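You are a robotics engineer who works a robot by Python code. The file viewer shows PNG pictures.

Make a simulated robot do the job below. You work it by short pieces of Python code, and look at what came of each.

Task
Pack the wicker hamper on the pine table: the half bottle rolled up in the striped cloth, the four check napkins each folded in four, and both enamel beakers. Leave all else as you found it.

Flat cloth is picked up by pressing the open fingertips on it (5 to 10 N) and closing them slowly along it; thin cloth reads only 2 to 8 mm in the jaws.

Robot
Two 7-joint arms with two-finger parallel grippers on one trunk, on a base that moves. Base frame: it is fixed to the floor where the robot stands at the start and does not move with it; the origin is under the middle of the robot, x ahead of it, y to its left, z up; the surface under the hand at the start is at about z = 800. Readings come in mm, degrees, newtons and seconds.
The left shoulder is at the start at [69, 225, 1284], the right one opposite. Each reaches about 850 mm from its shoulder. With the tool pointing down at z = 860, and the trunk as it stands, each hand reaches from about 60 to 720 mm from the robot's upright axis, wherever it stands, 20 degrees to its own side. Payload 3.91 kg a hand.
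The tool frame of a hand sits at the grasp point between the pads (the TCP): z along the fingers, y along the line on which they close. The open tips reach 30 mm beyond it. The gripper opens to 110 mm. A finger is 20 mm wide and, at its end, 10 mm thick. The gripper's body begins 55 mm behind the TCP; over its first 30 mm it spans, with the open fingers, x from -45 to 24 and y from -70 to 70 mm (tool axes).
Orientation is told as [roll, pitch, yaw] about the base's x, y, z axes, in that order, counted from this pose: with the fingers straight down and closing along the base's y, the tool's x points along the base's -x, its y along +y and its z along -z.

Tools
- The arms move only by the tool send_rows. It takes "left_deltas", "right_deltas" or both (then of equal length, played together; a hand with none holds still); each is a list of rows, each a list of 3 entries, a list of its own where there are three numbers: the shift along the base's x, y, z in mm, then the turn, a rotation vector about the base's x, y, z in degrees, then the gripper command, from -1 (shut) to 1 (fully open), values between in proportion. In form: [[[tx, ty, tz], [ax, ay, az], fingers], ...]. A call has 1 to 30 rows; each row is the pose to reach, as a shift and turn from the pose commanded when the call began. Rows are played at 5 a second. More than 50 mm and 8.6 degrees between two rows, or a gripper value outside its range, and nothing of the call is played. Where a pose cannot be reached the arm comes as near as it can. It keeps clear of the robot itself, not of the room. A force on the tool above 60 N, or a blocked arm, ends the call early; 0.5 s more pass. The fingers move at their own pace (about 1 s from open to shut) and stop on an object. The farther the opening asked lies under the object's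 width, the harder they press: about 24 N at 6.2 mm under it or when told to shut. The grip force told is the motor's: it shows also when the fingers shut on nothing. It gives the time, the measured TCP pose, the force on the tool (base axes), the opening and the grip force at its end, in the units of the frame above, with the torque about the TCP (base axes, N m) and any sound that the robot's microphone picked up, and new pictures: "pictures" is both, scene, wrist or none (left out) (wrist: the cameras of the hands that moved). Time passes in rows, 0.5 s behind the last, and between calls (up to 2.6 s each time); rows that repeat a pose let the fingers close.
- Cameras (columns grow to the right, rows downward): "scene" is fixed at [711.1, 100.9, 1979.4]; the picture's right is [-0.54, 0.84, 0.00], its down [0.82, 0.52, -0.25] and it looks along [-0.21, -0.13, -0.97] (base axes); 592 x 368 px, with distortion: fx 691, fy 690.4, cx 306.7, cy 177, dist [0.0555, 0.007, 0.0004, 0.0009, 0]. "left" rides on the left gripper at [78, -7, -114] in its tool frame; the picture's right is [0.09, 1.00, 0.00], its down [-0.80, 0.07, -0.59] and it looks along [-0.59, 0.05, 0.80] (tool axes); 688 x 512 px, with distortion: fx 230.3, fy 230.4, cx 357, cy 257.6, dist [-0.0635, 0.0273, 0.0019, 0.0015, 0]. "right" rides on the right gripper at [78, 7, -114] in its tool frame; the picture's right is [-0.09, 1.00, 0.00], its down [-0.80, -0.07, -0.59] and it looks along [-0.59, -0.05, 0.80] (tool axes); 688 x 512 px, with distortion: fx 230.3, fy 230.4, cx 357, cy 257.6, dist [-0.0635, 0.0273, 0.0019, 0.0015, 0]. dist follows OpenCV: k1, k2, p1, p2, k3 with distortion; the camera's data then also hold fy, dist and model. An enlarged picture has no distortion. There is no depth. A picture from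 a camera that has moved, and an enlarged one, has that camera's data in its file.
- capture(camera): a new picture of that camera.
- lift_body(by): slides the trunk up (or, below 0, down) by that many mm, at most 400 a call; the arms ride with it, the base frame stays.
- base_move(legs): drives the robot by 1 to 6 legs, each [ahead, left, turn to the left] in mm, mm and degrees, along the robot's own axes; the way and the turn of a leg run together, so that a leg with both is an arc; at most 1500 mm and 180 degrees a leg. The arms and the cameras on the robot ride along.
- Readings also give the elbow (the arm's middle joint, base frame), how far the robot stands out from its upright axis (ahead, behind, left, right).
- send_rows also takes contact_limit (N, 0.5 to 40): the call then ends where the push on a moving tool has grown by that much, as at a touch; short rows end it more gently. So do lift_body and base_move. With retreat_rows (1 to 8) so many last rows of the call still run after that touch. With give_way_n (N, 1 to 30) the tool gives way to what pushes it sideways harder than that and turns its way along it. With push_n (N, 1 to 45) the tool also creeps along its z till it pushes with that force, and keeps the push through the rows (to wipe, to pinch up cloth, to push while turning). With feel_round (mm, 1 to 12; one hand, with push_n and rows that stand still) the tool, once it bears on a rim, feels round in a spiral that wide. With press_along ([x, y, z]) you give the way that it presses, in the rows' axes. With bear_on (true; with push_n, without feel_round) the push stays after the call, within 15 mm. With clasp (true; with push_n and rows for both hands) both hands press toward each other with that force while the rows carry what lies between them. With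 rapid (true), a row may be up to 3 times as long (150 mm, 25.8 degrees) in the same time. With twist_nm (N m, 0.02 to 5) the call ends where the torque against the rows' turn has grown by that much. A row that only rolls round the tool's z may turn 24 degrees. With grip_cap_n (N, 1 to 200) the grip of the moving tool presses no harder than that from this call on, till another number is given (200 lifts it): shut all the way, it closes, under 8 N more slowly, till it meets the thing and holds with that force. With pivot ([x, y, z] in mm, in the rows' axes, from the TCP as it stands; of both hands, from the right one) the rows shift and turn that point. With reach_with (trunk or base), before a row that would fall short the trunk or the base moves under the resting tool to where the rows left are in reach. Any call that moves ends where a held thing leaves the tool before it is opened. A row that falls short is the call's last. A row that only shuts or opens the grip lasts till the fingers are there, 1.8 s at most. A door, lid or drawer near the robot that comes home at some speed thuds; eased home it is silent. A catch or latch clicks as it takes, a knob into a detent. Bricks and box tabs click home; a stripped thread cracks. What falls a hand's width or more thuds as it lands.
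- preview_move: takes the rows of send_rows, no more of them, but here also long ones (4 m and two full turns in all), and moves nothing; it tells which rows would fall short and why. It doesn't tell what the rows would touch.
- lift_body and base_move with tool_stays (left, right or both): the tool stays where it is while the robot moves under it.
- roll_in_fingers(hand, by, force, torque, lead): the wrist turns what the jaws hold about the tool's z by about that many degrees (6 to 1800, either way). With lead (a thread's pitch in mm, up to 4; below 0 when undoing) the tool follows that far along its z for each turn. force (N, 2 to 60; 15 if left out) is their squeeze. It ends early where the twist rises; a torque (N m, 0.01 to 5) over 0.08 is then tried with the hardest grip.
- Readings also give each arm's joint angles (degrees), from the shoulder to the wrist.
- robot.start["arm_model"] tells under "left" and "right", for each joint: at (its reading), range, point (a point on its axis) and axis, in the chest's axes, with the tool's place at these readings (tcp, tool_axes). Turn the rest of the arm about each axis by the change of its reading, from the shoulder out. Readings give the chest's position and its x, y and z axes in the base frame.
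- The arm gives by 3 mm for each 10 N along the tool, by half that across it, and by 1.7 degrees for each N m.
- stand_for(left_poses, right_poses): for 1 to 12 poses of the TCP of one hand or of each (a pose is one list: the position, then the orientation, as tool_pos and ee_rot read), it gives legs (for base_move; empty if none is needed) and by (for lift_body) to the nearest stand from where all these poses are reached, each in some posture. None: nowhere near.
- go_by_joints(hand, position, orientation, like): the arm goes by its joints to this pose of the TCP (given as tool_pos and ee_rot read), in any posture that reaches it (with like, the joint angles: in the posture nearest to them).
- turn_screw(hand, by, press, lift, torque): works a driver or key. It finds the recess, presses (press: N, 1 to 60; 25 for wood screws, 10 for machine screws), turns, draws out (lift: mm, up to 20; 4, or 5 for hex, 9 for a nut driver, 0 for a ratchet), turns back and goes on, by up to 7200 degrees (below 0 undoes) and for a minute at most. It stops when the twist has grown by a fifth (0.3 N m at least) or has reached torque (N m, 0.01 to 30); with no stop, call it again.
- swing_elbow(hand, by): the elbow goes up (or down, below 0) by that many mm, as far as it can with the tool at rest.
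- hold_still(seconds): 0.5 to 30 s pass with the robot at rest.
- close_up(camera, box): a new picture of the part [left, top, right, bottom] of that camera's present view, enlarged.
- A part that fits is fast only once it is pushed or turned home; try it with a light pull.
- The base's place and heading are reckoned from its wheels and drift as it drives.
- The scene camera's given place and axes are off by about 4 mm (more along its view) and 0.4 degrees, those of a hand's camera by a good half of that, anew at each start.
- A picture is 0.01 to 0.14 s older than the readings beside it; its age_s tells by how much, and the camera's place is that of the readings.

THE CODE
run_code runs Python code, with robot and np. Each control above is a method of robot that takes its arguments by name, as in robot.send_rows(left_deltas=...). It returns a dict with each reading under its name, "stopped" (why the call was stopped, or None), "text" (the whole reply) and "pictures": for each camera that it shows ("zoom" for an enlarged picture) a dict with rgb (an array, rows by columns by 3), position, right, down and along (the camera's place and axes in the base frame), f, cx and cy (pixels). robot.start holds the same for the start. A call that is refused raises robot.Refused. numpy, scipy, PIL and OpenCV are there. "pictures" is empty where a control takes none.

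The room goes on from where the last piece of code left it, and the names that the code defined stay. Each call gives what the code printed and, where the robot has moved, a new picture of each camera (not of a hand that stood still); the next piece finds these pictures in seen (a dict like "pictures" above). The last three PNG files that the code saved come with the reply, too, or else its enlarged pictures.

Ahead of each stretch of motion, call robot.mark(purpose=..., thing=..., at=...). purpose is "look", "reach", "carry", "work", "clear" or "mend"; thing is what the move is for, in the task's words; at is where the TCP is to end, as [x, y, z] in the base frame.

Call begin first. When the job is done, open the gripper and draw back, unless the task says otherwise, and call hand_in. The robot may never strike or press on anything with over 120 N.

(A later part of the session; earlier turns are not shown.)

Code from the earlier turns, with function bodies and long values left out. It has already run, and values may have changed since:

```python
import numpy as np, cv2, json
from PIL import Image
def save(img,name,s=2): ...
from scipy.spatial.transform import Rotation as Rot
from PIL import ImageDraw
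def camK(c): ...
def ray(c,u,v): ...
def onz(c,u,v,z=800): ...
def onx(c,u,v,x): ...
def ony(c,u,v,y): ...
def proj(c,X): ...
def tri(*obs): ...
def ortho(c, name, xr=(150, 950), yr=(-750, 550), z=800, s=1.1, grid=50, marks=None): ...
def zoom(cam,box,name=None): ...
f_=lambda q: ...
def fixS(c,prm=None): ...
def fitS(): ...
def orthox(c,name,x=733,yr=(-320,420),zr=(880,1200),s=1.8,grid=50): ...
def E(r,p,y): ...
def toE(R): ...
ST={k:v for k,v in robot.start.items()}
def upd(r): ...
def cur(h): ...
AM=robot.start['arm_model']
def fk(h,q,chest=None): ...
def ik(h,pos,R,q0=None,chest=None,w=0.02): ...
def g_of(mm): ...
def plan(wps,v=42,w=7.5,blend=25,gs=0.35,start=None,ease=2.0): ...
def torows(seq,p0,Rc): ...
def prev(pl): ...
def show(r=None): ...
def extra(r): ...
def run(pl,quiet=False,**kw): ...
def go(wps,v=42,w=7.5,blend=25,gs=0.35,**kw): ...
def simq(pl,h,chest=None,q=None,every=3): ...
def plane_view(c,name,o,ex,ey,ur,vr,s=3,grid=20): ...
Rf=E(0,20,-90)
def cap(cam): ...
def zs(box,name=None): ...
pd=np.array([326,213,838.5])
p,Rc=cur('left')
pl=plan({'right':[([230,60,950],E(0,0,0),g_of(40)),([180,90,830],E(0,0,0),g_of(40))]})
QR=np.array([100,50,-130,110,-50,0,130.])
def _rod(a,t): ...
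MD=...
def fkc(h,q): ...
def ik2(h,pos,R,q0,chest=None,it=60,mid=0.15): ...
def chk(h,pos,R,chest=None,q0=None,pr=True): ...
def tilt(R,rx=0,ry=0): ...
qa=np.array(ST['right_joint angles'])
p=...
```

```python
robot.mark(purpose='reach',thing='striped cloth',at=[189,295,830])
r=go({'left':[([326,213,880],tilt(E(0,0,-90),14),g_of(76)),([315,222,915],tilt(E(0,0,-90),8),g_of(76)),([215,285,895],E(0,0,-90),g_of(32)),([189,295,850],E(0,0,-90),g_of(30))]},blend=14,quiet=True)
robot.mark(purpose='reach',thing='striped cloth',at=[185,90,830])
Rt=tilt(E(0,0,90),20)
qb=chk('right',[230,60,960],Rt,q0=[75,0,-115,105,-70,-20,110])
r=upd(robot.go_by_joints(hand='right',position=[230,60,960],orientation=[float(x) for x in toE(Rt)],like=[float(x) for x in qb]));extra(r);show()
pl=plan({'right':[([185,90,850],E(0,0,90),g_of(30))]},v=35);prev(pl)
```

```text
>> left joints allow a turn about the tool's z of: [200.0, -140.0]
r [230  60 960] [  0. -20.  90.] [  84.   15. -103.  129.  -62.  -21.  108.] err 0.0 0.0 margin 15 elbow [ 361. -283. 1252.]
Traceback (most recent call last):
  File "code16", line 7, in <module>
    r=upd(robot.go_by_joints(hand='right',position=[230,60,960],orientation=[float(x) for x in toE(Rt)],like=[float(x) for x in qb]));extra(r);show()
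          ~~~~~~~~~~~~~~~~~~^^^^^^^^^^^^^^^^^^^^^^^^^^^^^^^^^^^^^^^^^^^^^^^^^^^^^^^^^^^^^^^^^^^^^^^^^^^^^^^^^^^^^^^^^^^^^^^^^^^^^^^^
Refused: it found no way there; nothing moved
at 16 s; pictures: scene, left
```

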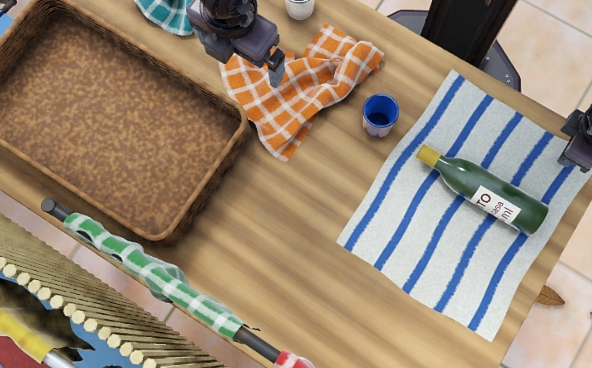

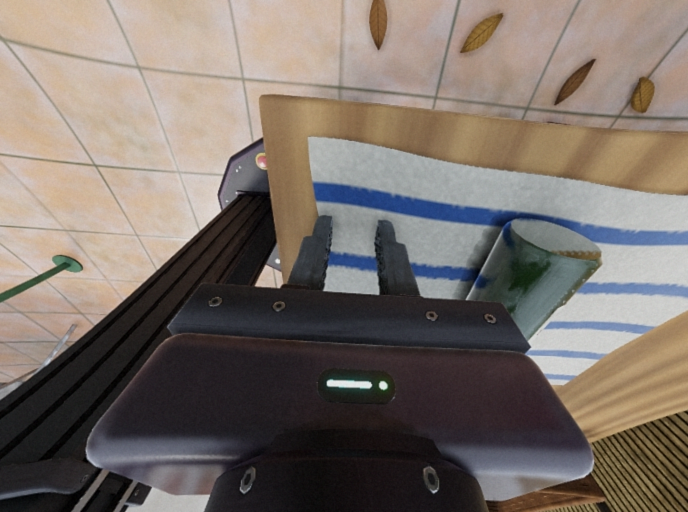

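```python
show()
qa=np.array(ST['right_joint angles']);pa=fk('right',qa)[0][7]
cands=[]
for pos,R in(([330,-80,1010],tilt(E(0,0,60),12)),([300,-30,990],tilt(E(0,0,70),15)),([360,-130,1030],tilt(E(0,0,45),10,-8)),([280,0,980],tilt(E(0,0,80),15))):
    for q0 in([75,0,-115,105,-70,-20,110],[110,50,-130,120,-60,0,110]):
        qb=chk('right',pos,R,q0=q0)
        Pp=np.array([fk('right',qa+(qb-qa)*s)[0][7] for s in np.linspace(0,1,21)])
        ln=pa+np.linspace(0,1,21)[:,None]*(np.array(pos)-pa)
        print('    dev',np.linalg.norm(Pp-ln,axis=1).max().round(0),'min z',Pp[:,2].min().round(0))
        cands.append((pos,R,qb))
```

```text
L [189.4, 294.6, 849.9] [-0.1, -0.2, -90.3] F [-0.5, 0.9, 2.2] op 30.2 gf 0.0 q [83, 90, -135, 136, -48, -35, 33]
R [425.5, -200.6, 1090.0] [0.0, 0.0, 0.0] F [0.5, 1.0, -0.2] op 110.0 gf 0.1 q [-42, 140, 44, 119, -64, 26, 161]
t 16.2 chest [1.9, -0.1, 1283.9] base [-0.3, -0.2, -0.0]
r [ 330  -80 1010] [  6. -10.  59.] [ 100.   43. -104.  132.  -67.    1.  118.] err 0.0 0.0 margin 12 elbow [ 297. -414. 1321.]
    dev 194.0 min z 1010.0
r [ 330  -80 1010] [  6. -10.  59.] [ 102.   43. -107.  132.  -66.    2.  118.] err 0.0 0.0 margin 12 elbow [ 297. -413. 1329.]
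    dev 193.0 min z 1010.0
r [300 -30 990] [  5. -14.  69.] [  94.   35. -103.  132.  -65.   -6.  115.] err 0.0 0.0 margin 12 elbow [ 325. -378. 1297.]
    dev 202.0 min z 990.0
r [300 -30 990] [  5. -14.  69.] [  96.   34. -106.  132.  -63.   -6.  116.] err 0.0 0.0 margin 12 elbow [ 326. -376. 1309.]
    dev 200.0 min z 990.0
r [ 360 -130 1030] [  1. -13.  46.] [ 105.   53. -105.  135.  -70.   -2.  125.] err 0.0 0.0 margin 9 elbow [ 259. -451. 1330.]
    dev 192.0 min z 1030.0
r [ 360 -130 1030] [  1. -13.  46.] [ 107.   53. -107.  135.  -69.   -2.  126.] err 0.0 0.0 margin 9 elbow [ 259. -450. 1336.]
    dev 191.0 min z 1030.0
r [280   0 980] [  3. -15.  80.] [  93.   27. -104.  131.  -64.  -10.  111.] err 0.0 0.0 margin 13 elbow [ 345. -341. 1293.]
    dev 207.0 min z 980.0
r [280   0 980] [  3. -15.  80.] [  95.   26. -106.  131.  -62.   -9.  112.] err 0.0 0.0 margin 13 elbow [ 345. -338. 1305.]
    dev 205.0 min z 980.0
at 16 s; pictures: none, as the robot has not moved
```

```python
done=False
for pos,R,qb in (cands[3],cands[1],cands[5]):
    try:
        r=upd(robot.go_by_joints(hand='right',position=[float(x) for x in pos],orientation=[float(x) for x in toE(R)],like=[float(x) for x in qb]));extra(r);show();done=True;break
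    except robot.Refused as e: print(pos,e)
if done:
    pl=plan({'right':[([230,60,950],tilt(E(0,0,90),15),g_of(50)),([185,90,850],E(0,0,90),g_of(30))]},v=38);prev(pl)
```

```text
>> the right forearm leant on something, up to 33 N
  >> stops so far: 1
  >> stopped (right hand): the arm was blocked (forearm on something outside); the commanded pose is now the measured one
L [189.2, 294.2, 849.9] [-0.2, -0.1, -90.3] F [0.7, -1.6, -1.3] op 30.2 gf 0.0 q [83, 90, -135, 137, -48, -35, 33]
R [416.6, -343.8, 1096.4] [6.8, -7.3, -16.8] F [0.5, 1.8, -0.7] op 110.0 gf 0.1 q [-12, 117, 12, 122, -65, 19, 151]
t 18.4 chest [3.6, -0.9, 1283.7] base [-0.3, -0.2, 0.1]
right hand would fall short: row 12, 13, 14, 15, 16, 17, 18, 19 (row 12: joint 1, 2, 4 at its end (1 is at the shoulder); short by 34.0 mm and 7.0 degrees; another posture of the arm reaches the last pose; with reach_with the robot looks for a place from which the rows are in reach)
at 18 s; pictures: scene, right
```

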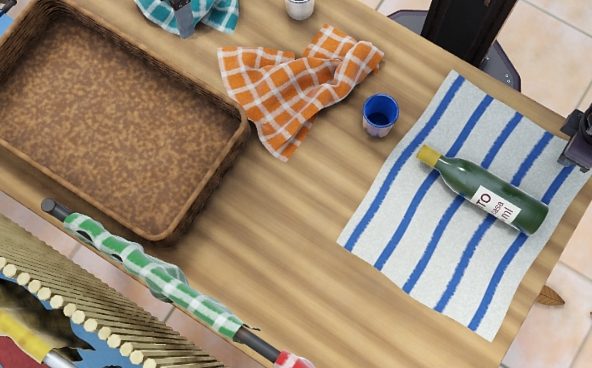

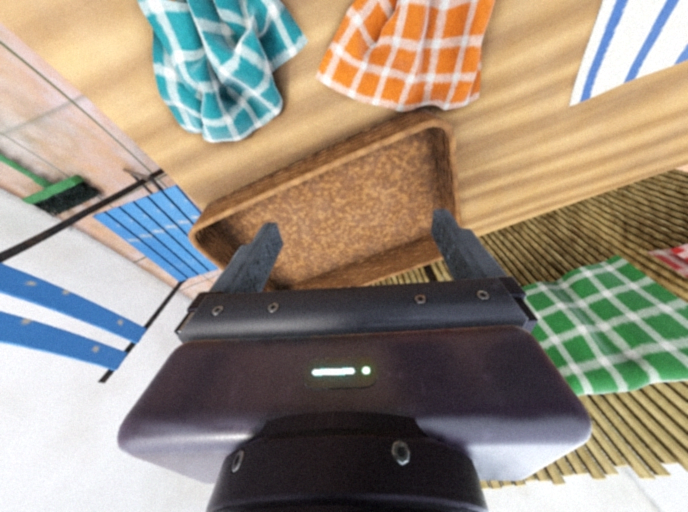

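```python
print(r['text'])
pts,T=fk('right',ST['right_joint angles']);print(pts.round(0))
Lc=cap('left');Rc_=cap('right')
print('in left cam',proj(Lc,pts).round(0));print('in right cam',proj(Rc_,pts).round(0))
save(Lc['rgb'],'l.png',2);save(Rc_['rgb'],'r.png',2)
zl=zoom('left',[0,250,260,512],'z1.png')
```

```text
time_s: 18.4
left_tool_pos: [189.2, 294.2, 849.9]
left_ee_rot: [-0.2, -0.1, -90.3]
left_force: [0.7, -1.6, -1.3]
left_ft_torque: [0.27, 0.08, 0.11]
left_opening: 30.2
left_gripper_force: 0.0
left_joint angles: [83.1, 90.0, -135.4, 136.7, -48.3, -35.0, 32.6]
left_elbow: [81.0, 525.0, 1268.0]
right_tool_pos: [416.6, -343.8, 1096.4]
right_ee_rot: [6.8, -7.3, -16.8]
right_force: [0.5, 1.8, -0.7]
right_ft_torque: [-0.18, 0.05, 0.05]
right_opening: 110.0
right_gripper_force: 0.1
right_joint angles: [-11.6, 116.7, 12.4, 122.2, -64.6, 18.6, 150.8]
right_elbow: [117.0, -491.0, 1416.0]
the right forearm leant on something, up to 33 N
trunk travel left (down, up): [-779.0, 161.0]
robot x, y, heading: [-0.3, -0.2, 0.1]
stands out: [450.0, 260.0, 590.0, 570.0]
chest position: [3.6, -0.9, 1283.7]
chest axes: [[1.0, 0.0012, -0.0032], [-0.0012, 1.0, 0.0006], [0.0032, -0.0006, 1.0]]
stops so far: 1
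stopped (right hand): the arm was blocked (forearm on something outside); the commanded pose is now the measured one
[[  70. -154. 1284.]
 [  70. -224. 1284.]
 [  78. -304. 1324.]
 [ 117. -490. 1416.]
 [ 355. -345. 1354.]
 [ 383. -357. 1286.]
 [ 392. -353. 1232.]
 [ 414. -343. 1099.]]
in left cam [[-4.346010e+05  1.654002e+06]
 [-3.121300e+04  1.267820e+05]
 [-2.192000e+04  1.022440e+05]
 [-1.041000e+04  7.332300e+04]
 [ 1.195400e+04  8.709500e+04]
 [ 1.955000e+03  9.478000e+03]
 [ 9.360000e+02  3.243000e+03]
 [ 5.070000e+02  8.500000e+02]]
in right cam [[-10000. -10000.]
 [-10000. -10000.]
 [-10000. -10000.]
 [-10000. -10000.]
 [-10000. -10000.]
 [-10000. -10000.]
 [   386.   1956.]
 [   359.    247.]]
at 18 s; pictures: l.png, r.png, z1.png
```

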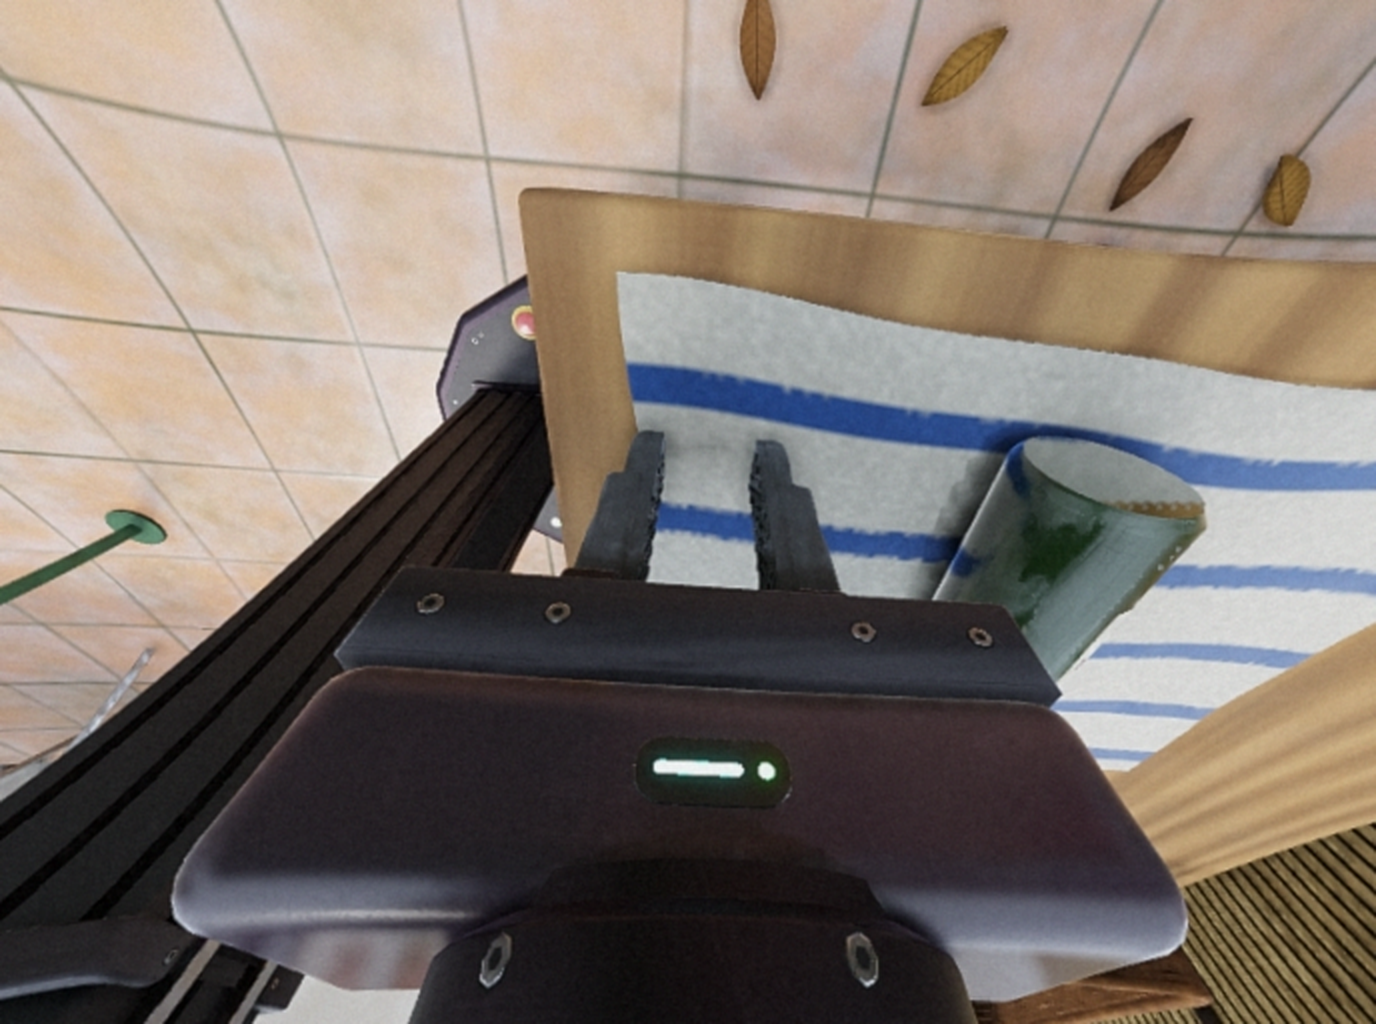

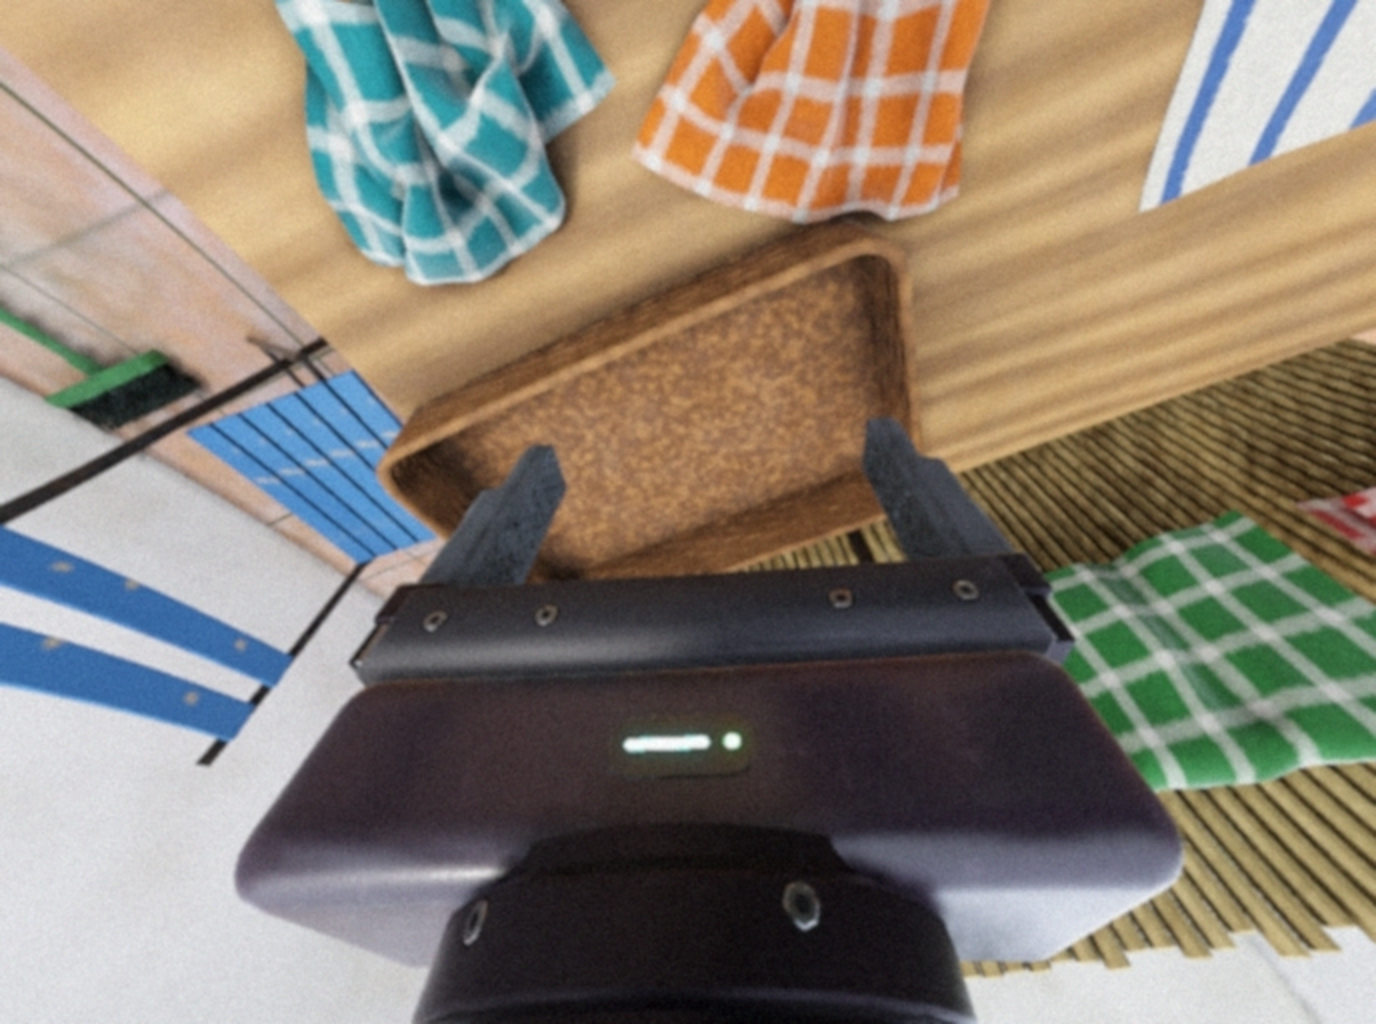

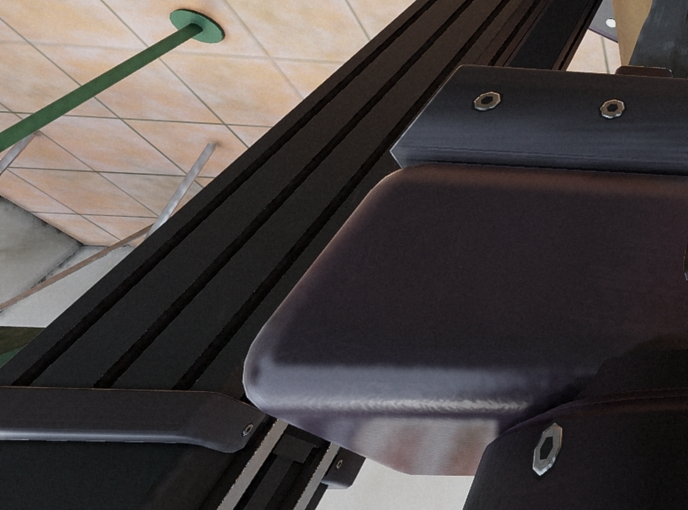

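```python
import os
print(sorted(os.listdir('.')))
print('pole base',onz(zl,197,26,10).round(0), 'pole dir pt', ray(zl,0,143))
pb=onz(zl,197,26,10)
print(onx(zl,0,143,pb[0]).round(0))
print('other leg',onz(zl,212,146,0).round(0))
```

```text
['.link', '.mark', '.new', '.shown', 'l.png', 'left0.png', 'now.json', 'o1.png', 'o2.png', 'o3.png', 'o_left.png', 'o_right.png', 'o_scene.png', 'pics', 'printed.txt', 'r.png', 'right0.png', 'scene0.png', 'z1.png', 'z2.png', 'z3.png']
pole base [-1334.  -510.    10.] pole dir pt (array([182.4, 372. , 964.3]), array([-0.82277362, -0.47990322, -0.30452662]))
[-1334.  -512.   403.]
other leg [-1673. -1096.     0.]
at 18 s; pictures: none, as the robot has not moved
```

View /workdir/runs/start0

```text
57M	/workdir/runs/start0
1.4M	/workdir/runs/start0/l.png
1.6M	/workdir/runs/start0/left0.png
4.0K	/workdir/runs/start0/now.json
496K	/workdir/runs/start0/o1.png
580K	/workdir/runs/start0/o2.png
464K	/workdir/runs/start0/o3.png
936K	/workdir/runs/start0/o_left.png
1.1M	/workdir/runs/start0/o_right.png
932K	/workdir/runs/start0/o_scene.png
20M	/workdir/runs/start0/pics
4.0K	/workdir/runs/start0/pics/000_left.json
556K	/workdir/runs/start0/pics/000_left.png
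4.0K	/workdir/runs/start0/pics/000_right.json
580K	/workdir/runs/start0/pics/000_right.png
4.0K	/workdir/runs/start0/pics/000_scene.json
360K	/workdir/runs/start0/pics/000_scene.png
4.0K	/workdir/runs/start0/pics/001_left.json
564K	/workdir/runs/start0/pics/001_left.png
4.0K	/workdir/runs/start0/pics/001_right.json
576K	/workdir/runs/start0/pics/001_right.png
4.0K	/workdir/runs/start0/pics/001_scene.json
360K	/workdir/runs/start0/pics/001_scene.png
4.0K	/workdir/runs/start0/pics/002_zoom.json
240K	/workdir/runs/start0/pics/002_zoom.png
4.0K	/workdir/runs/start0/pics/003_zoom.json
352K	/workdir/runs/start0/pics/003_zoom.png
4.0K	/workdir/runs/start0/pics/004_zoom.json
340K	/workdir/runs/start0/pics/004_zoom.png
4.0K	/workdir/runs/start0/pics/005_zoom.json
580K	/workdir/runs/start0/pics/005_zoom.png
4.0K	/workdir/runs/start0/pics/006_zoom.json
572K	/workdir/runs/start0/pics/006_zoom.png
4.0K	/workdir/runs/start0/pics/007_zoom.json
548K	/workdir/runs/start0/pics/007_zoom.png
4.0K	/workdir/runs/start0/pics/008_zoom.json
560K	/workdir/runs/start0/pics/008_zoom.png
4.0K	/workdir/runs/start0/pics/011_left.json
556K	/workdir/runs/start0/pics/011_left.png
4.0K	/workdir/runs/start0/pics/011_right.json
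576K	/workdir/runs/start0/pics/011_right.png
4.0K	/workdir/runs/start0/pics/011_scene.json
360K	/workdir/runs/start0/pics/011_scene.png
4.0K	/workdir/runs/start0/pics/013_left.json
552K	/workdir/runs/start0/pics/013_left.png
4.0K	/workdir/runs/start0/pics/013_right.json
584K	/workdir/runs/start0/pics/013_right.png
4.0K	/workdir/runs/start0/pics/013_scene.json
368K	/workdir/runs/start0/pics/013_scene.png
4.0K	/workdir/runs/start0/pics/014_zoom.json
376K	/workdir/runs/start0/pics/014_zoom.png
4.0K	/workdir/runs/start0/pics/017_left.json
544K	/workdir/runs/start0/pics/017_left.png
4.0K	/workdir/runs/start0/pics/017_right.json
584K	/workdir/runs/start0/pics/017_right.png
4.0K	/workdir/runs/start0/pics/017_scene.json
368K	/workdir/runs/start0/pics/017_scene.png
4.0K	/workdir/runs/start0/pics/019_left.json
500K	/workdir/runs/start0/pics/019_left.png
4.0K	/workdir/runs/start0/pics/019_right.json
576K	/workdir/runs/start0/pics/019_right.png
4.0K	/workdir/runs/start0/pics/019_scene.json
364K	/workdir/runs/start0/pics/019_scene.png
4.0K	/workdir/runs/start0/pics/020_scene.json
364K	/workdir/runs/start0/pics/020_scene.png
4.0K	/workdir/runs/start0/pics/021_left.json
500K	/workdir/runs/start0/pics/021_left.png
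4.0K	/workdir/runs/start0/pics/025_left.json
496K	/workdir/runs/start0/pics/025_left.png
4.0K	/workdir/runs/start0/pics/025_right.json
576K	/workdir/runs/start0/pics/025_right.png
4.0K	/workdir/runs/start0/pics/025_scene.json
364K	/workdir/runs/start0/pics/025_scene.png
4.0K	/workdir/runs/start0/pics/028_left.json
516K	/workdir/runs/start0/pics/028_left.png
4.0K	/workdir/runs/start0/pics/028_right.json
580K	/workdir/runs/start0/pics/028_right.png
4.0K	/workdir/runs/start0/pics/028_scene.json
368K	/workdir/runs/start0/pics/028_scene.png
4.0K	/workdir/runs/start0/pics/031_left.json
520K	/workdir/runs/start0/pics/031_left.png
4.0K	/workdir/runs/start0/pics/031_right.json
580K	/workdir/runs/start0/pics/031_right.png
4.0K	/workdir/runs/start0/pics/031_scene.json
364K	/workdir/runs/start0/pics/031_scene.png
4.0K	/workdir/runs/start0/pics/032_left.json
520K	/workdir/runs/start0/pics/032_left.png
4.0K	/workdir/runs/start0/pics/033_right.json
572K	/workdir/runs/start0/pics/033_right.png
4.0K	/workdir/runs/start0/pics/034_zoom.json
504K	/workdir/runs/start0/pics/034_zoom.png
0	/workdir/runs/start0/printed.txt
1.6M	/workdir/runs/start0/r.png
1.6M	/workdir/runs/start0/right0.png
1.4M	/workdir/runs/start0/scene0.png
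476K	/workdir/runs/start0/z1.png
536K	/workdir/runs/start0/z2.png
496K	/workdir/runs/start0/z3.png
```

```python
def loadpic(n):
    j=json.load(open(f'pics/{n}.json'));c={k:(np.array(v) if isinstance(v,list) else v) for k,v in j.items()}
    c['rgb']=np.array(Image.open(f'pics/{n}.png').convert('RGB'));return c
a=loadpic('013_left');b=loadpic('017_left');print({k:v for k,v in a.items() if k!='rgb'})
def look(c,name,d,fov=80,W=900):
    d=np.array(d,float);d/=np.linalg.norm(d);ex=np.cross(d,[0,0,1]);ex/=np.linalg.norm(ex);ey=np.cross(ex,d)
    f=W/2/np.tan(np.radians(fov/2));u,v=np.meshgrid(np.arange(W)-W/2,np.arange(W)-W/2)
    D=d*f+u.ravel()[:,None]*ex-v.ravel()[:,None]*ey
    uv=proj(c,np.array(c['position'])+D).astype(np.float32)
    img=cv2.remap(c['rgb'],uv[:,0].reshape(W,W),uv[:,1].reshape(W,W),cv2.INTER_CUBIC)
    img=(255*(img/255.)**0.6).astype(np.uint8)
    im=Image.fromarray(img);dr=ImageDraw.Draw(im)
    for X in pts[2:]:
        Y=X-np.array(c['position']);z=Y@d;uu=W/2+f*(Y@ex)/z;vv=W/2-f*(Y@ey)/z;dr.ellipse([uu-5,vv-5,uu+5,vv+5],outline=(255,0,255),width=2)
    im.save(name)
look(a,'o1.png',pts[3]-a['position']);look(b,'o2.png',pts[3]-b['position'])
```

```text
{'position': array([487.3, 156.2, 880.4]), 'right': array([ 0.8475,  0.5242, -0.0829]), 'down': array([-0.0795,  0.2796,  0.9568]), 'along': array([ 0.5248, -0.8043,  0.2787]), 'f': 230.3, 'cx': 357.0, 'cy': 257.6, 'fy': 230.4, 'dist': array([-0.0635,  0.0273,  0.0019,  0.0015,  0.    ]), 'model': 'radial', 'age_s': 0.02}
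at 18 s; pictures: o1.png, o2.png
```

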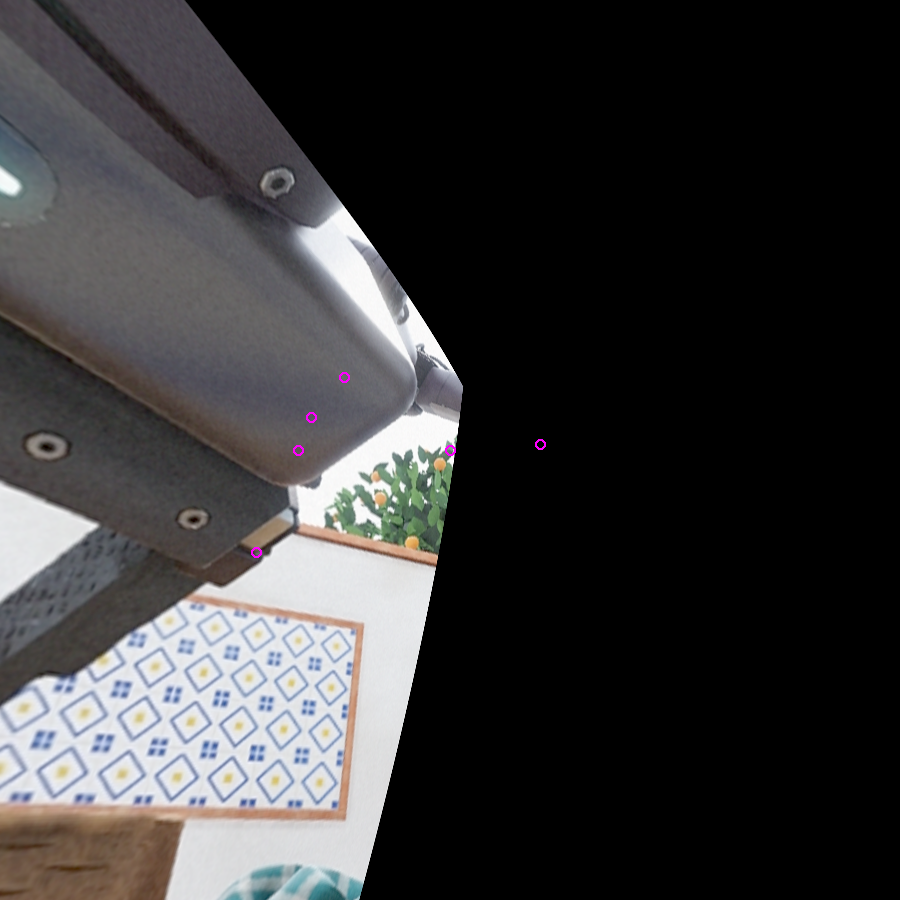

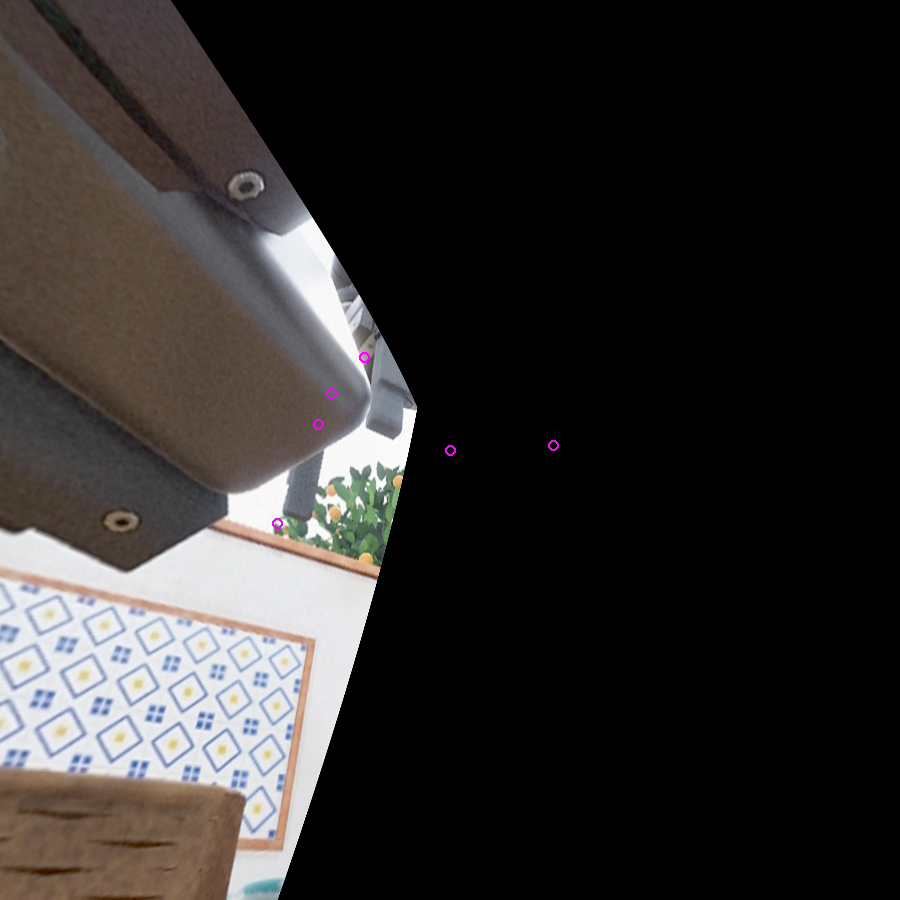

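```python
for p,R in(([230,240,950],E(0,-80,-85)),([250,230,950],E(0,-80,-75)),([260,200,960],E(0,-82,-70))):
    chk('left',p,R,q0=ST['left_joint angles'])
pl=plan({'left':[([200,285,900],E(0,-20,-88),None),([250,230,950],E(0,-80,-78),None)]});prev(pl);simq(pl,'left');
```

```text
l [230 240 950] [ -0. -80. -85.] [  46.   97. -108.  116.   -5.   60.   24.] err 0.0 0.0 margin 28 elbow [  53.  526. 1290.]
l [250 230 950] [  0. -80. -75.] [  39.   96. -108.  118.   13.   52.   34.] err 0.0 0.0 margin 26 elbow [  56.  526. 1290.]
l [260 200 960] [ -0. -82. -70.] [  35.   94. -106.  122.   21.   45.   37.] err 0.0 0.0 margin 22 elbow [  63.  526. 1282.]
every row is in reach
0 [191. 293. 857.] [  84.   93. -134.  137.  -49.  -31.   31.] 0.0 0.0 elbow [  66.  526. 1270.]
3 [203. 282. 902.] [  87.  111. -126.  137.  -52.   -5.   19.] 0.0 0.0 elbow [ -23.  512. 1276.]
6 [220. 263. 920.] [  90.  114. -129.  130.  -46.   18.   14.] 0.0 0.0 elbow [ -38.  506. 1271.]
9 [237. 245. 937.] [  94.  111. -139.  122.  -36.   38.   14.] 0.0 0.0 elbow [ -27.  510. 1261.]
12 [250. 230. 950.] [  88.  101. -146.  117.   -8.   54.   25.] 0.0 0.0 elbow [  21.  522. 1269.]
at 18 s; pictures: scene
```

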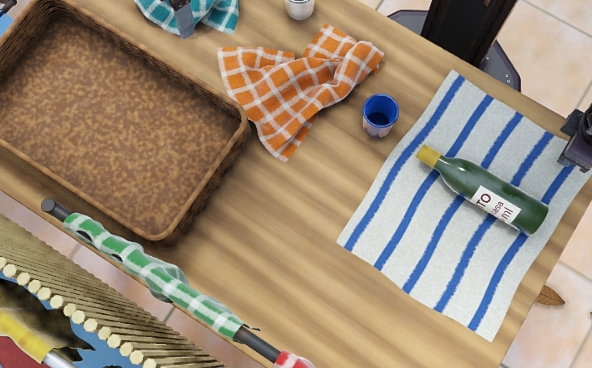

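```python
robot.mark(purpose='look',thing='obstacle by the right elbow',at=[290,225,965])
r=go({'left':[([225,280,905],E(0,-20,-88),None),([290,225,965],E(0,-80,-80),None)]})
Lc=cap('left');look(Lc,'o1.png',pts[3]-Lc['position'],fov=80)
uv=proj(Lc,pts[3])[0];print(uv)
zl=zoom('left',[max(0,uv[0]-110),uv[1]-100,uv[0]+110,uv[1]+80]);look(zl,'o2.png',pts[3]-Lc['position'],fov=45)
```

```text
>> left joints allow a turn about the tool's z of: [200.0, -140.0]
  >> the right forearm leant on something, up to 17 N
  >> stops so far: 1
L [289.7, 226.2, 965.5] [-0.8, -80.1, -79.0] F [0.6, -1.9, -0.3] op 30.2 gf 0.0 q [73, 96, -128, 116, -1, 54, 34]
R [416.5, -344.7, 1096.0] [6.8, -7.1, -16.9] F [0.5, 0.7, -0.8] op 110.0 gf 0.1 q [-11, 116, 12, 122, -65, 18, 150]
t 22.1 chest [4.4, -0.4, 1284.5] base [-0.3, -0.2, 0.1]
[271.33740604 275.45631674]
at 22 s; pictures: scene, left, o1.png, o2.png
```

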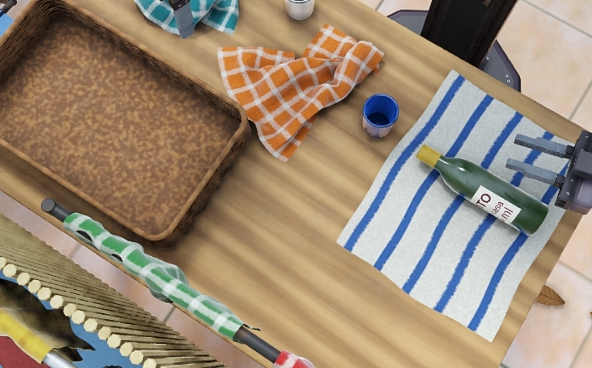

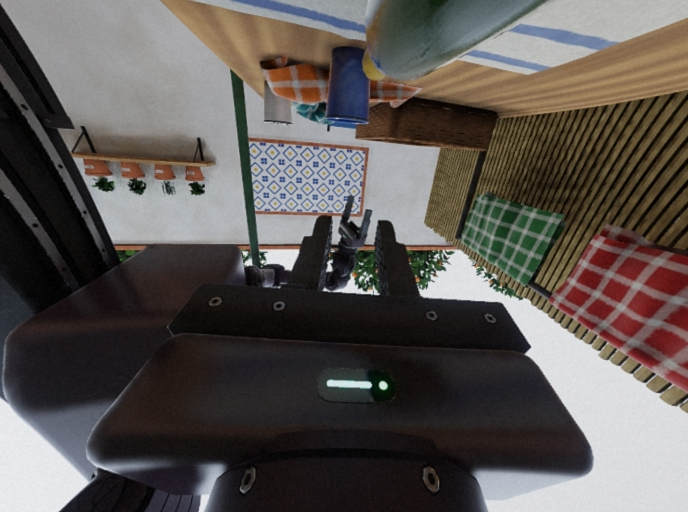

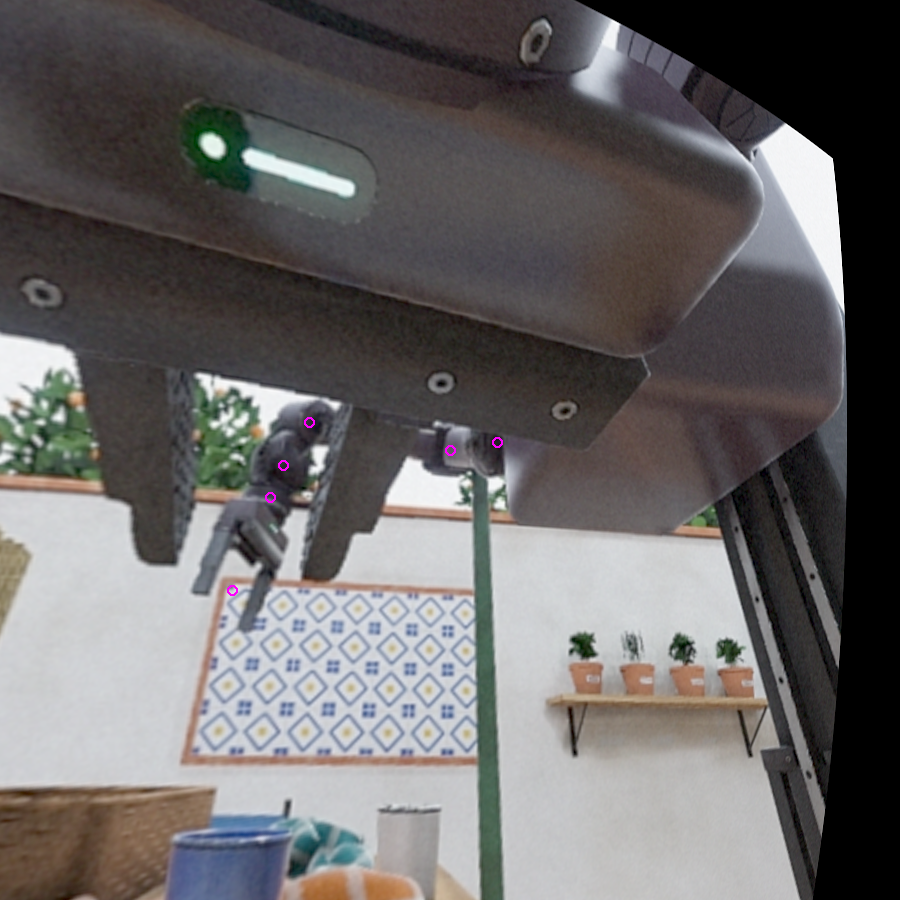

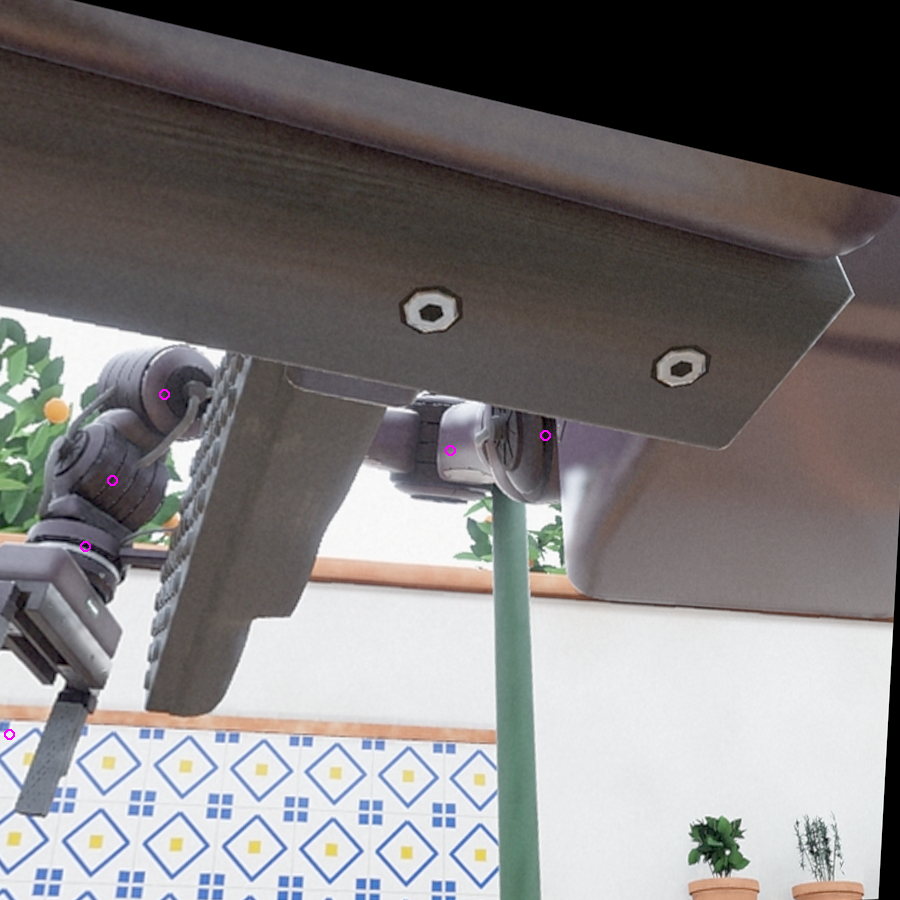

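```python
for v in (230,160,100): 
    row=Lc['rgb'][v,225:270].astype(int);gm=np.where((row[:,1]>row[:,0]+8)&(row.sum(1)<260))[0]+225
    print(v,gm.min(),gm.max(),ony(Lc,gm.min()-.5,v,-512).round(0),ony(Lc,gm.max()+.5,v,-512).round(0))
POLE=np.array([45,-512.])
class heading:
    def __init__(s,th,dz=0,dx=0,dy=0): s.th=th;s.d=np.array([dx,dy,dz],float)
    def __enter__(s):
        s.sv=(ST['chest axes'],ST['chest position']);Rz=Rot.from_euler('z',s.th,degrees=True).as_matrix()
        ST['chest axes']=Rz.T.tolist();ST['chest position']=(Rz@np.array([3.5,-1.5,1284.])+s.d).tolist()
    def __exit__(s,*a): ST['chest axes'],ST['chest position']=s.sv
for th in(15,22,30):
  with heading(th):
    print('heading',th)
    for p,R in(([185,90,830],E(0,0,90)),([295,90,935],tilt(E(0,0,90),8,0)),([400,90,875],tilt(E(0,0,90),0,25)),([555,215,845],tilt(E(0,0,90),10,-10)),([665,-335,850],tilt(E(0,0,90),0,-15))): chk('right',p,R,q0=[75,0,-115,105,-70,-20,110])
    for p,R in(([189,295,830],E(0,0,-90)),([295,295,935],E(0,0,-90)),([400,295,875],tilt(E(0,0,-90),0,20)),([560,230,890],E(0,0,0))): chk('left',p,R,q0=ST['left_joint angles'])
```

```text
230 249 255 [  46. -512. 1230.] [  71. -512. 1229.]
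160 241 265 [  45. -512.  985.] [ 124. -512.  980.]
100 234 243 [  44. -512.  816.] [  72. -512.  814.]
heading 15
r [185  90 830] [ 0.  0. 90.] [  70.   -2. -116.  108.  -72.  -26.  126.] err 0.0 0.0 margin 12 elbow [ 387.  -98. 1176.]
r [295  90 935] [ 0. -8. 90.] [  90.   16. -109.  119.  -66.  -12.  116.] err 0.0 0.0 margin 18 elbow [ 426. -187. 1281.]
r [400  90 875] [25.  0. 90.] [  84.   10. -115.   75.  -68.   26.   81.] err 0.0 0.0 margin 16 elbow [ 420. -154. 1247.]
r [555 215 845] [-10. -10.  92.] [ 72.  -8. -98.  38. -59. -10.  58.] err 0.0 0.0 margin 15 elbow [ 380.  -70. 1190.]
r [ 665 -335  850] [-15.   0.  90.] [  73.   59. -100.   62.  -50.   -1.   20.] err 0.0 0.0 margin 34 elbow [ 347. -395. 1231.]
l [189 295 830] [  0.   0. -90.] [  56.   67. -100.  126.  -62.  -34.   36.] err 0.0 0.0 margin 18 elbow [  45.  524. 1206.]
l [295 295 935] [  0.   0. -90.] [  93.   55. -112.  123.  -72.   -9.   51.] err 0.0 0.0 margin 12 elbow [ 130.  511. 1287.]
l [400 295 875] [-20.   0. -90.] [  90.   20. -124.   74.  -73.   22.   36.] err 0.0 0.0 margin 11 elbow [ 263.  396. 1274.]
l [560 230 890] [0. 0. 0.] [  82.    3. -108.   41.  -72.    8.  116.] err 0.0 0.0 margin 12 elbow [ 297.  308. 1238.]
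heading 22
r [185  90 830] [ 0.  0. 90.] [  70.    3. -116.  112.  -72.  -28.  131.] err 0.0 0.0 margin 12 elbow [ 407.  -75. 1175.]
r [295  90 935] [ 0. -8. 90.] [  90.   24. -109.  125.  -67.  -15.  119.] err 0.0 0.0 margin 17 elbow [ 449. -174. 1278.]
r [400  90 875] [25.  0. 90.] [  83.   21. -113.   83.  -67.   22.   84.] err 0.0 0.0 margin 17 elbow [ 446. -162. 1245.]
r [555 215 845] [-10. -10.  92.] [ 73.   6. -99.  53. -58. -13.  66.] err 0.0 0.0 margin 26 elbow [ 419.  -86. 1194.]
r [ 665 -335  850] [-15.   0.  90.] [  70.   71. -100.   68.  -47.   -1.   22.] err 0.0 0.0 margin 37 elbow [ 354. -398. 1242.]
l [189 295 830] [  0.   0. -90.] [  62.   57. -103.  122.  -65.  -31.   37.] err 0.0 0.0 margin 19 elbow [  33.  518. 1197.]
l [295 295 935] [  0.   0. -90.] [  95.   43. -113.  117.  -71.   -6.   50.] err 0.0 0.0 margin 13 elbow [ 121.  500. 1296.]
l [400 295 875] [-20.   0. -90.] [  89.    8. -126.   64.  -74.   26.   32.] err 0.0 0.0 margin 10 elbow [ 248.  370. 1269.]
l [560 230 890] [0. 0. 0.] [  83.  -16. -130.   24.  -66.   31.  117.] err 0.0 0.0 margin 7 elbow [ 276.  247. 1236.]
heading 30
r [185  90 830] [ 0.  0. 90.] [  69.    9. -116.  116.  -72.  -31.  136.] err 0.0 0.0 margin 12 elbow [ 427.  -48. 1171.]
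r [295  90 935] [ 0. -8. 90.] [  89.   33. -110.  130.  -68.  -18.  124.] err 0.0 0.0 margin 14 elbow [ 473. -158. 1272.]
r [400  90 875] [25.  0. 90.] [  82.   35. -110.   92.  -67.   18.   87.] err 0.0 0.0 margin 17 elbow [ 470. -167. 1242.]
r [555 215 845] [-10. -10.  92.] [ 73.  20. -99.  65. -58. -15.  72.] err 0.0 0.0 margin 26 elbow [ 453.  -94. 1199.]
r [ 665 -335  850] [-15.   0.  90.] [  67.   83. -102.   74.  -43.    1.   24.] err 0.0 0.0 margin 41 elbow [ 363. -392. 1260.]
l [189 295 830] [  0.   0. -90.] [  68.   46. -107.  117.  -67.  -28.   37.] err 0.0 0.0 margin 17 elbow [  22.  508. 1196.]
l [295 295 935] [  0.   0. -90.] [  96.   31. -114.  111.  -69.   -2.   48.] err 0.0 0.0 margin 15 elbow [ 107.  484. 1304.]
l [400 295 875] [-20.   0. -90.] [  87.   -8. -130.   49.  -76.   33.   26.] err 0.0 0.0 margin 8 elbow [ 230.  329. 1257.]
l [560 230 890] [0. 0. 0.] [  86.  -22. -146.   28.  -50.   43.  133.] err 34.3 4.4 margin 1 elbow [ 244.  259. 1247.]
at 22 s; pictures: none, as the robot has not moved
```

```python
POLE=np.array([58,-512.])
robot.mark(purpose='mend',thing='right elbow, off the post',at=[502,-199,1096])
r=upd(robot.base_move(legs=[[0,0,18]]));extra(r);show();print(r['stopped'],ST['right_elbow'],ST['left_elbow'])
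if not r['stopped']:
    robot.mark(purpose='reach',thing='striped cloth',at=[189,295,830])
    r=go({'left':[([195,298,905],E(0,-20,-85),None),([189,295,850],E(0,0,-90),None)]})
    qa=np.array(ST['right_joint angles']);pa=fk('right',qa)[0][7]
    tp=[270,65,975];tR=tilt(E(0,0,90),15)
    qb=chk('right',tp,tR,q0=[95,30,-105,130,-63,-10,115])
    for s in np.linspace(0,1,9):
        p,T=fk('right',qa+(qb-qa)*s);print('   ',p[7].round(0),'elbow',p[3].round(0),'to post',np.linalg.norm(p[3][:2]-POLE).round(0))
```

```text
>> the right forearm leant on something, up to 11 N
  >> stops so far: 1
L [204.0, 304.4, 965.1] [-0.3, -80.1, -61.4] F [-0.1, 0.2, -1.2] op 30.2 gf 0.2 q [73, 95, -128, 116, -1, 54, 34]
R [502.0, -198.1, 1096.5] [6.8, -7.2, 1.2] F [-0.2, 0.3, -0.8] op 110.0 gf 0.1 q [-12, 117, 12, 122, -65, 19, 150]
t 23.8 chest [2.5, 0.7, 1284.4] base [0.2, -0.3, 18.4]
None [264.0, -430.0, 1416.0] [-112.0, 516.0, 1276.0]
  >> left joints allow a turn about the tool's z of: [220.0, -130.0]
  >> stops so far: 1
L [190.3, 294.6, 849.8] [-0.2, 0.0, -90.2] F [1.0, 0.3, 1.9] op 30.2 gf 0.0 q [71, 62, -111, 128, -63, -30, 41]
R [502.3, -198.3, 1096.4] [6.8, -7.2, 1.2] F [-0.3, 0.0, -0.9] op 110.0 gf 0.1 q [-11, 116, 12, 122, -65, 18, 150]
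t 27.5 chest [3.3, 0.6, 1284.4] base [0.1, -0.3, 18.4]
r [270  65 975] [  0. -15.  90.] [  92.   30. -106.  136.  -65.  -17.  121.] err 0.0 0.0 margin 8 elbow [ 434. -231. 1291.]
    [ 499. -198. 1098.] elbow [ 263. -430. 1416.] to post 221.0
    [ 486. -205. 1069.] elbow [ 243. -460. 1365.] to post 192.0
    [ 468. -173. 1037.] elbow [ 242. -471. 1308.] to post 189.0
    [ 445. -111. 1015.] elbow [ 261. -463. 1255.] to post 209.0
    [ 412.  -37. 1008.] elbow [ 296. -436. 1217.] to post 250.0
    [ 369.   28. 1010.] elbow [ 340. -394. 1200.] to post 306.0
    [ 320.   71. 1009.] elbow [ 383. -343. 1208.] to post 367.0
    [281.  83. 997.] elbow [ 417. -287. 1240.] to post 424.0
    [270.  65. 975.] elbow [ 434. -231. 1291.] to post 469.0
at 28 s; pictures: scene, right, left
```

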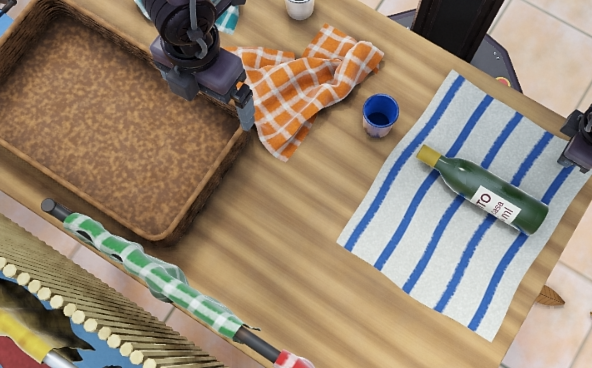

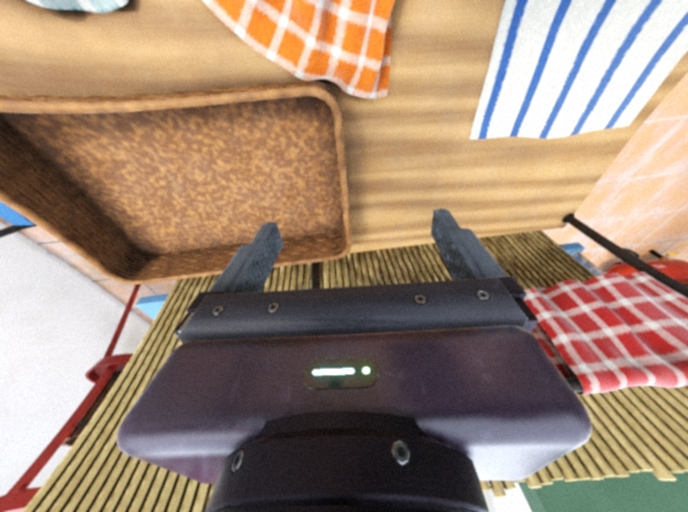

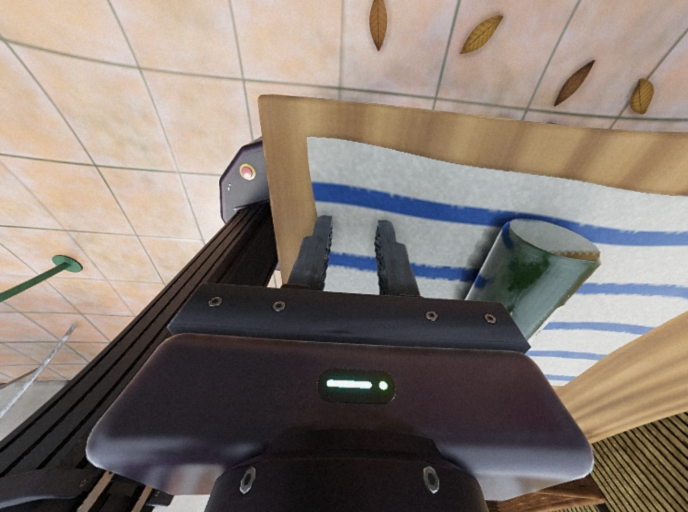

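```python
robot.mark(purpose='reach',thing='striped cloth',at=[185,90,830])
r=upd(robot.go_by_joints(hand='right',position=[float(x) for x in tp],orientation=[float(x) for x in toE(tR)],like=[float(x) for x in qb]));extra(r);show();print(r['stopped'],ST['right_elbow'])
if not r['stopped']:
    pl=plan({'right':[([200,86,895],tilt(E(0,0,90),4),g_of(40)),([185,90,850],E(0,0,90),g_of(30))]},v=35);pr=prev(pl)
    if 'every row' in pr['text']:
        r=run(pl);print(ST['right_elbow'])
        ortho(cap('right'),'o1.png',xr=(100,400),yr=(0,200),s=3,grid=20);ortho(cap('left'),'o2.png',xr=(100,400),yr=(190,390),s=3,grid=20)
```

```text
>> stops so far: 1
L [190.2, 296.0, 849.4] [-0.1, -0.1, -90.2] F [-0.8, -0.6, 1.6] op 30.2 gf 0.1 q [71, 63, -111, 128, -63, -30, 41]
R [270.4, 65.0, 975.0] [0.0, -14.9, 89.8] F [0.3, 1.1, 0.3] op 110.0 gf 0.0 q [90, 30, -103, 136, -68, -18, 121]
t 32.1 chest [3.3, 2.2, 1285.1] base [0.1, -0.3, 18.4]
None [434.0, -233.0, 1280.0]
every row is in reach
  >> right joints allow a turn about the tool's z of: [40.0, -160.0]
  >> stops so far: 1
L [190.1, 296.2, 849.3] [-0.1, -0.1, -90.2] F [-1.7, 0.6, 0.5] op 30.2 gf 0.2 q [71, 62, -111, 128, -63, -30, 42]
R [184.0, 90.1, 849.5] [0.1, -0.2, 90.2] F [0.3, 0.7, 0.1] op 30.2 gf 0.0 q [78, -3, -119, 114, -69, -23, 134]
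t 34.0 chest [2.8, 3.1, 1284.5] base [0.1, -0.3, 18.4]
[402.0, -71.0, 1212.0]
at 34 s; pictures: scene, right, o1.png, o2.png
```

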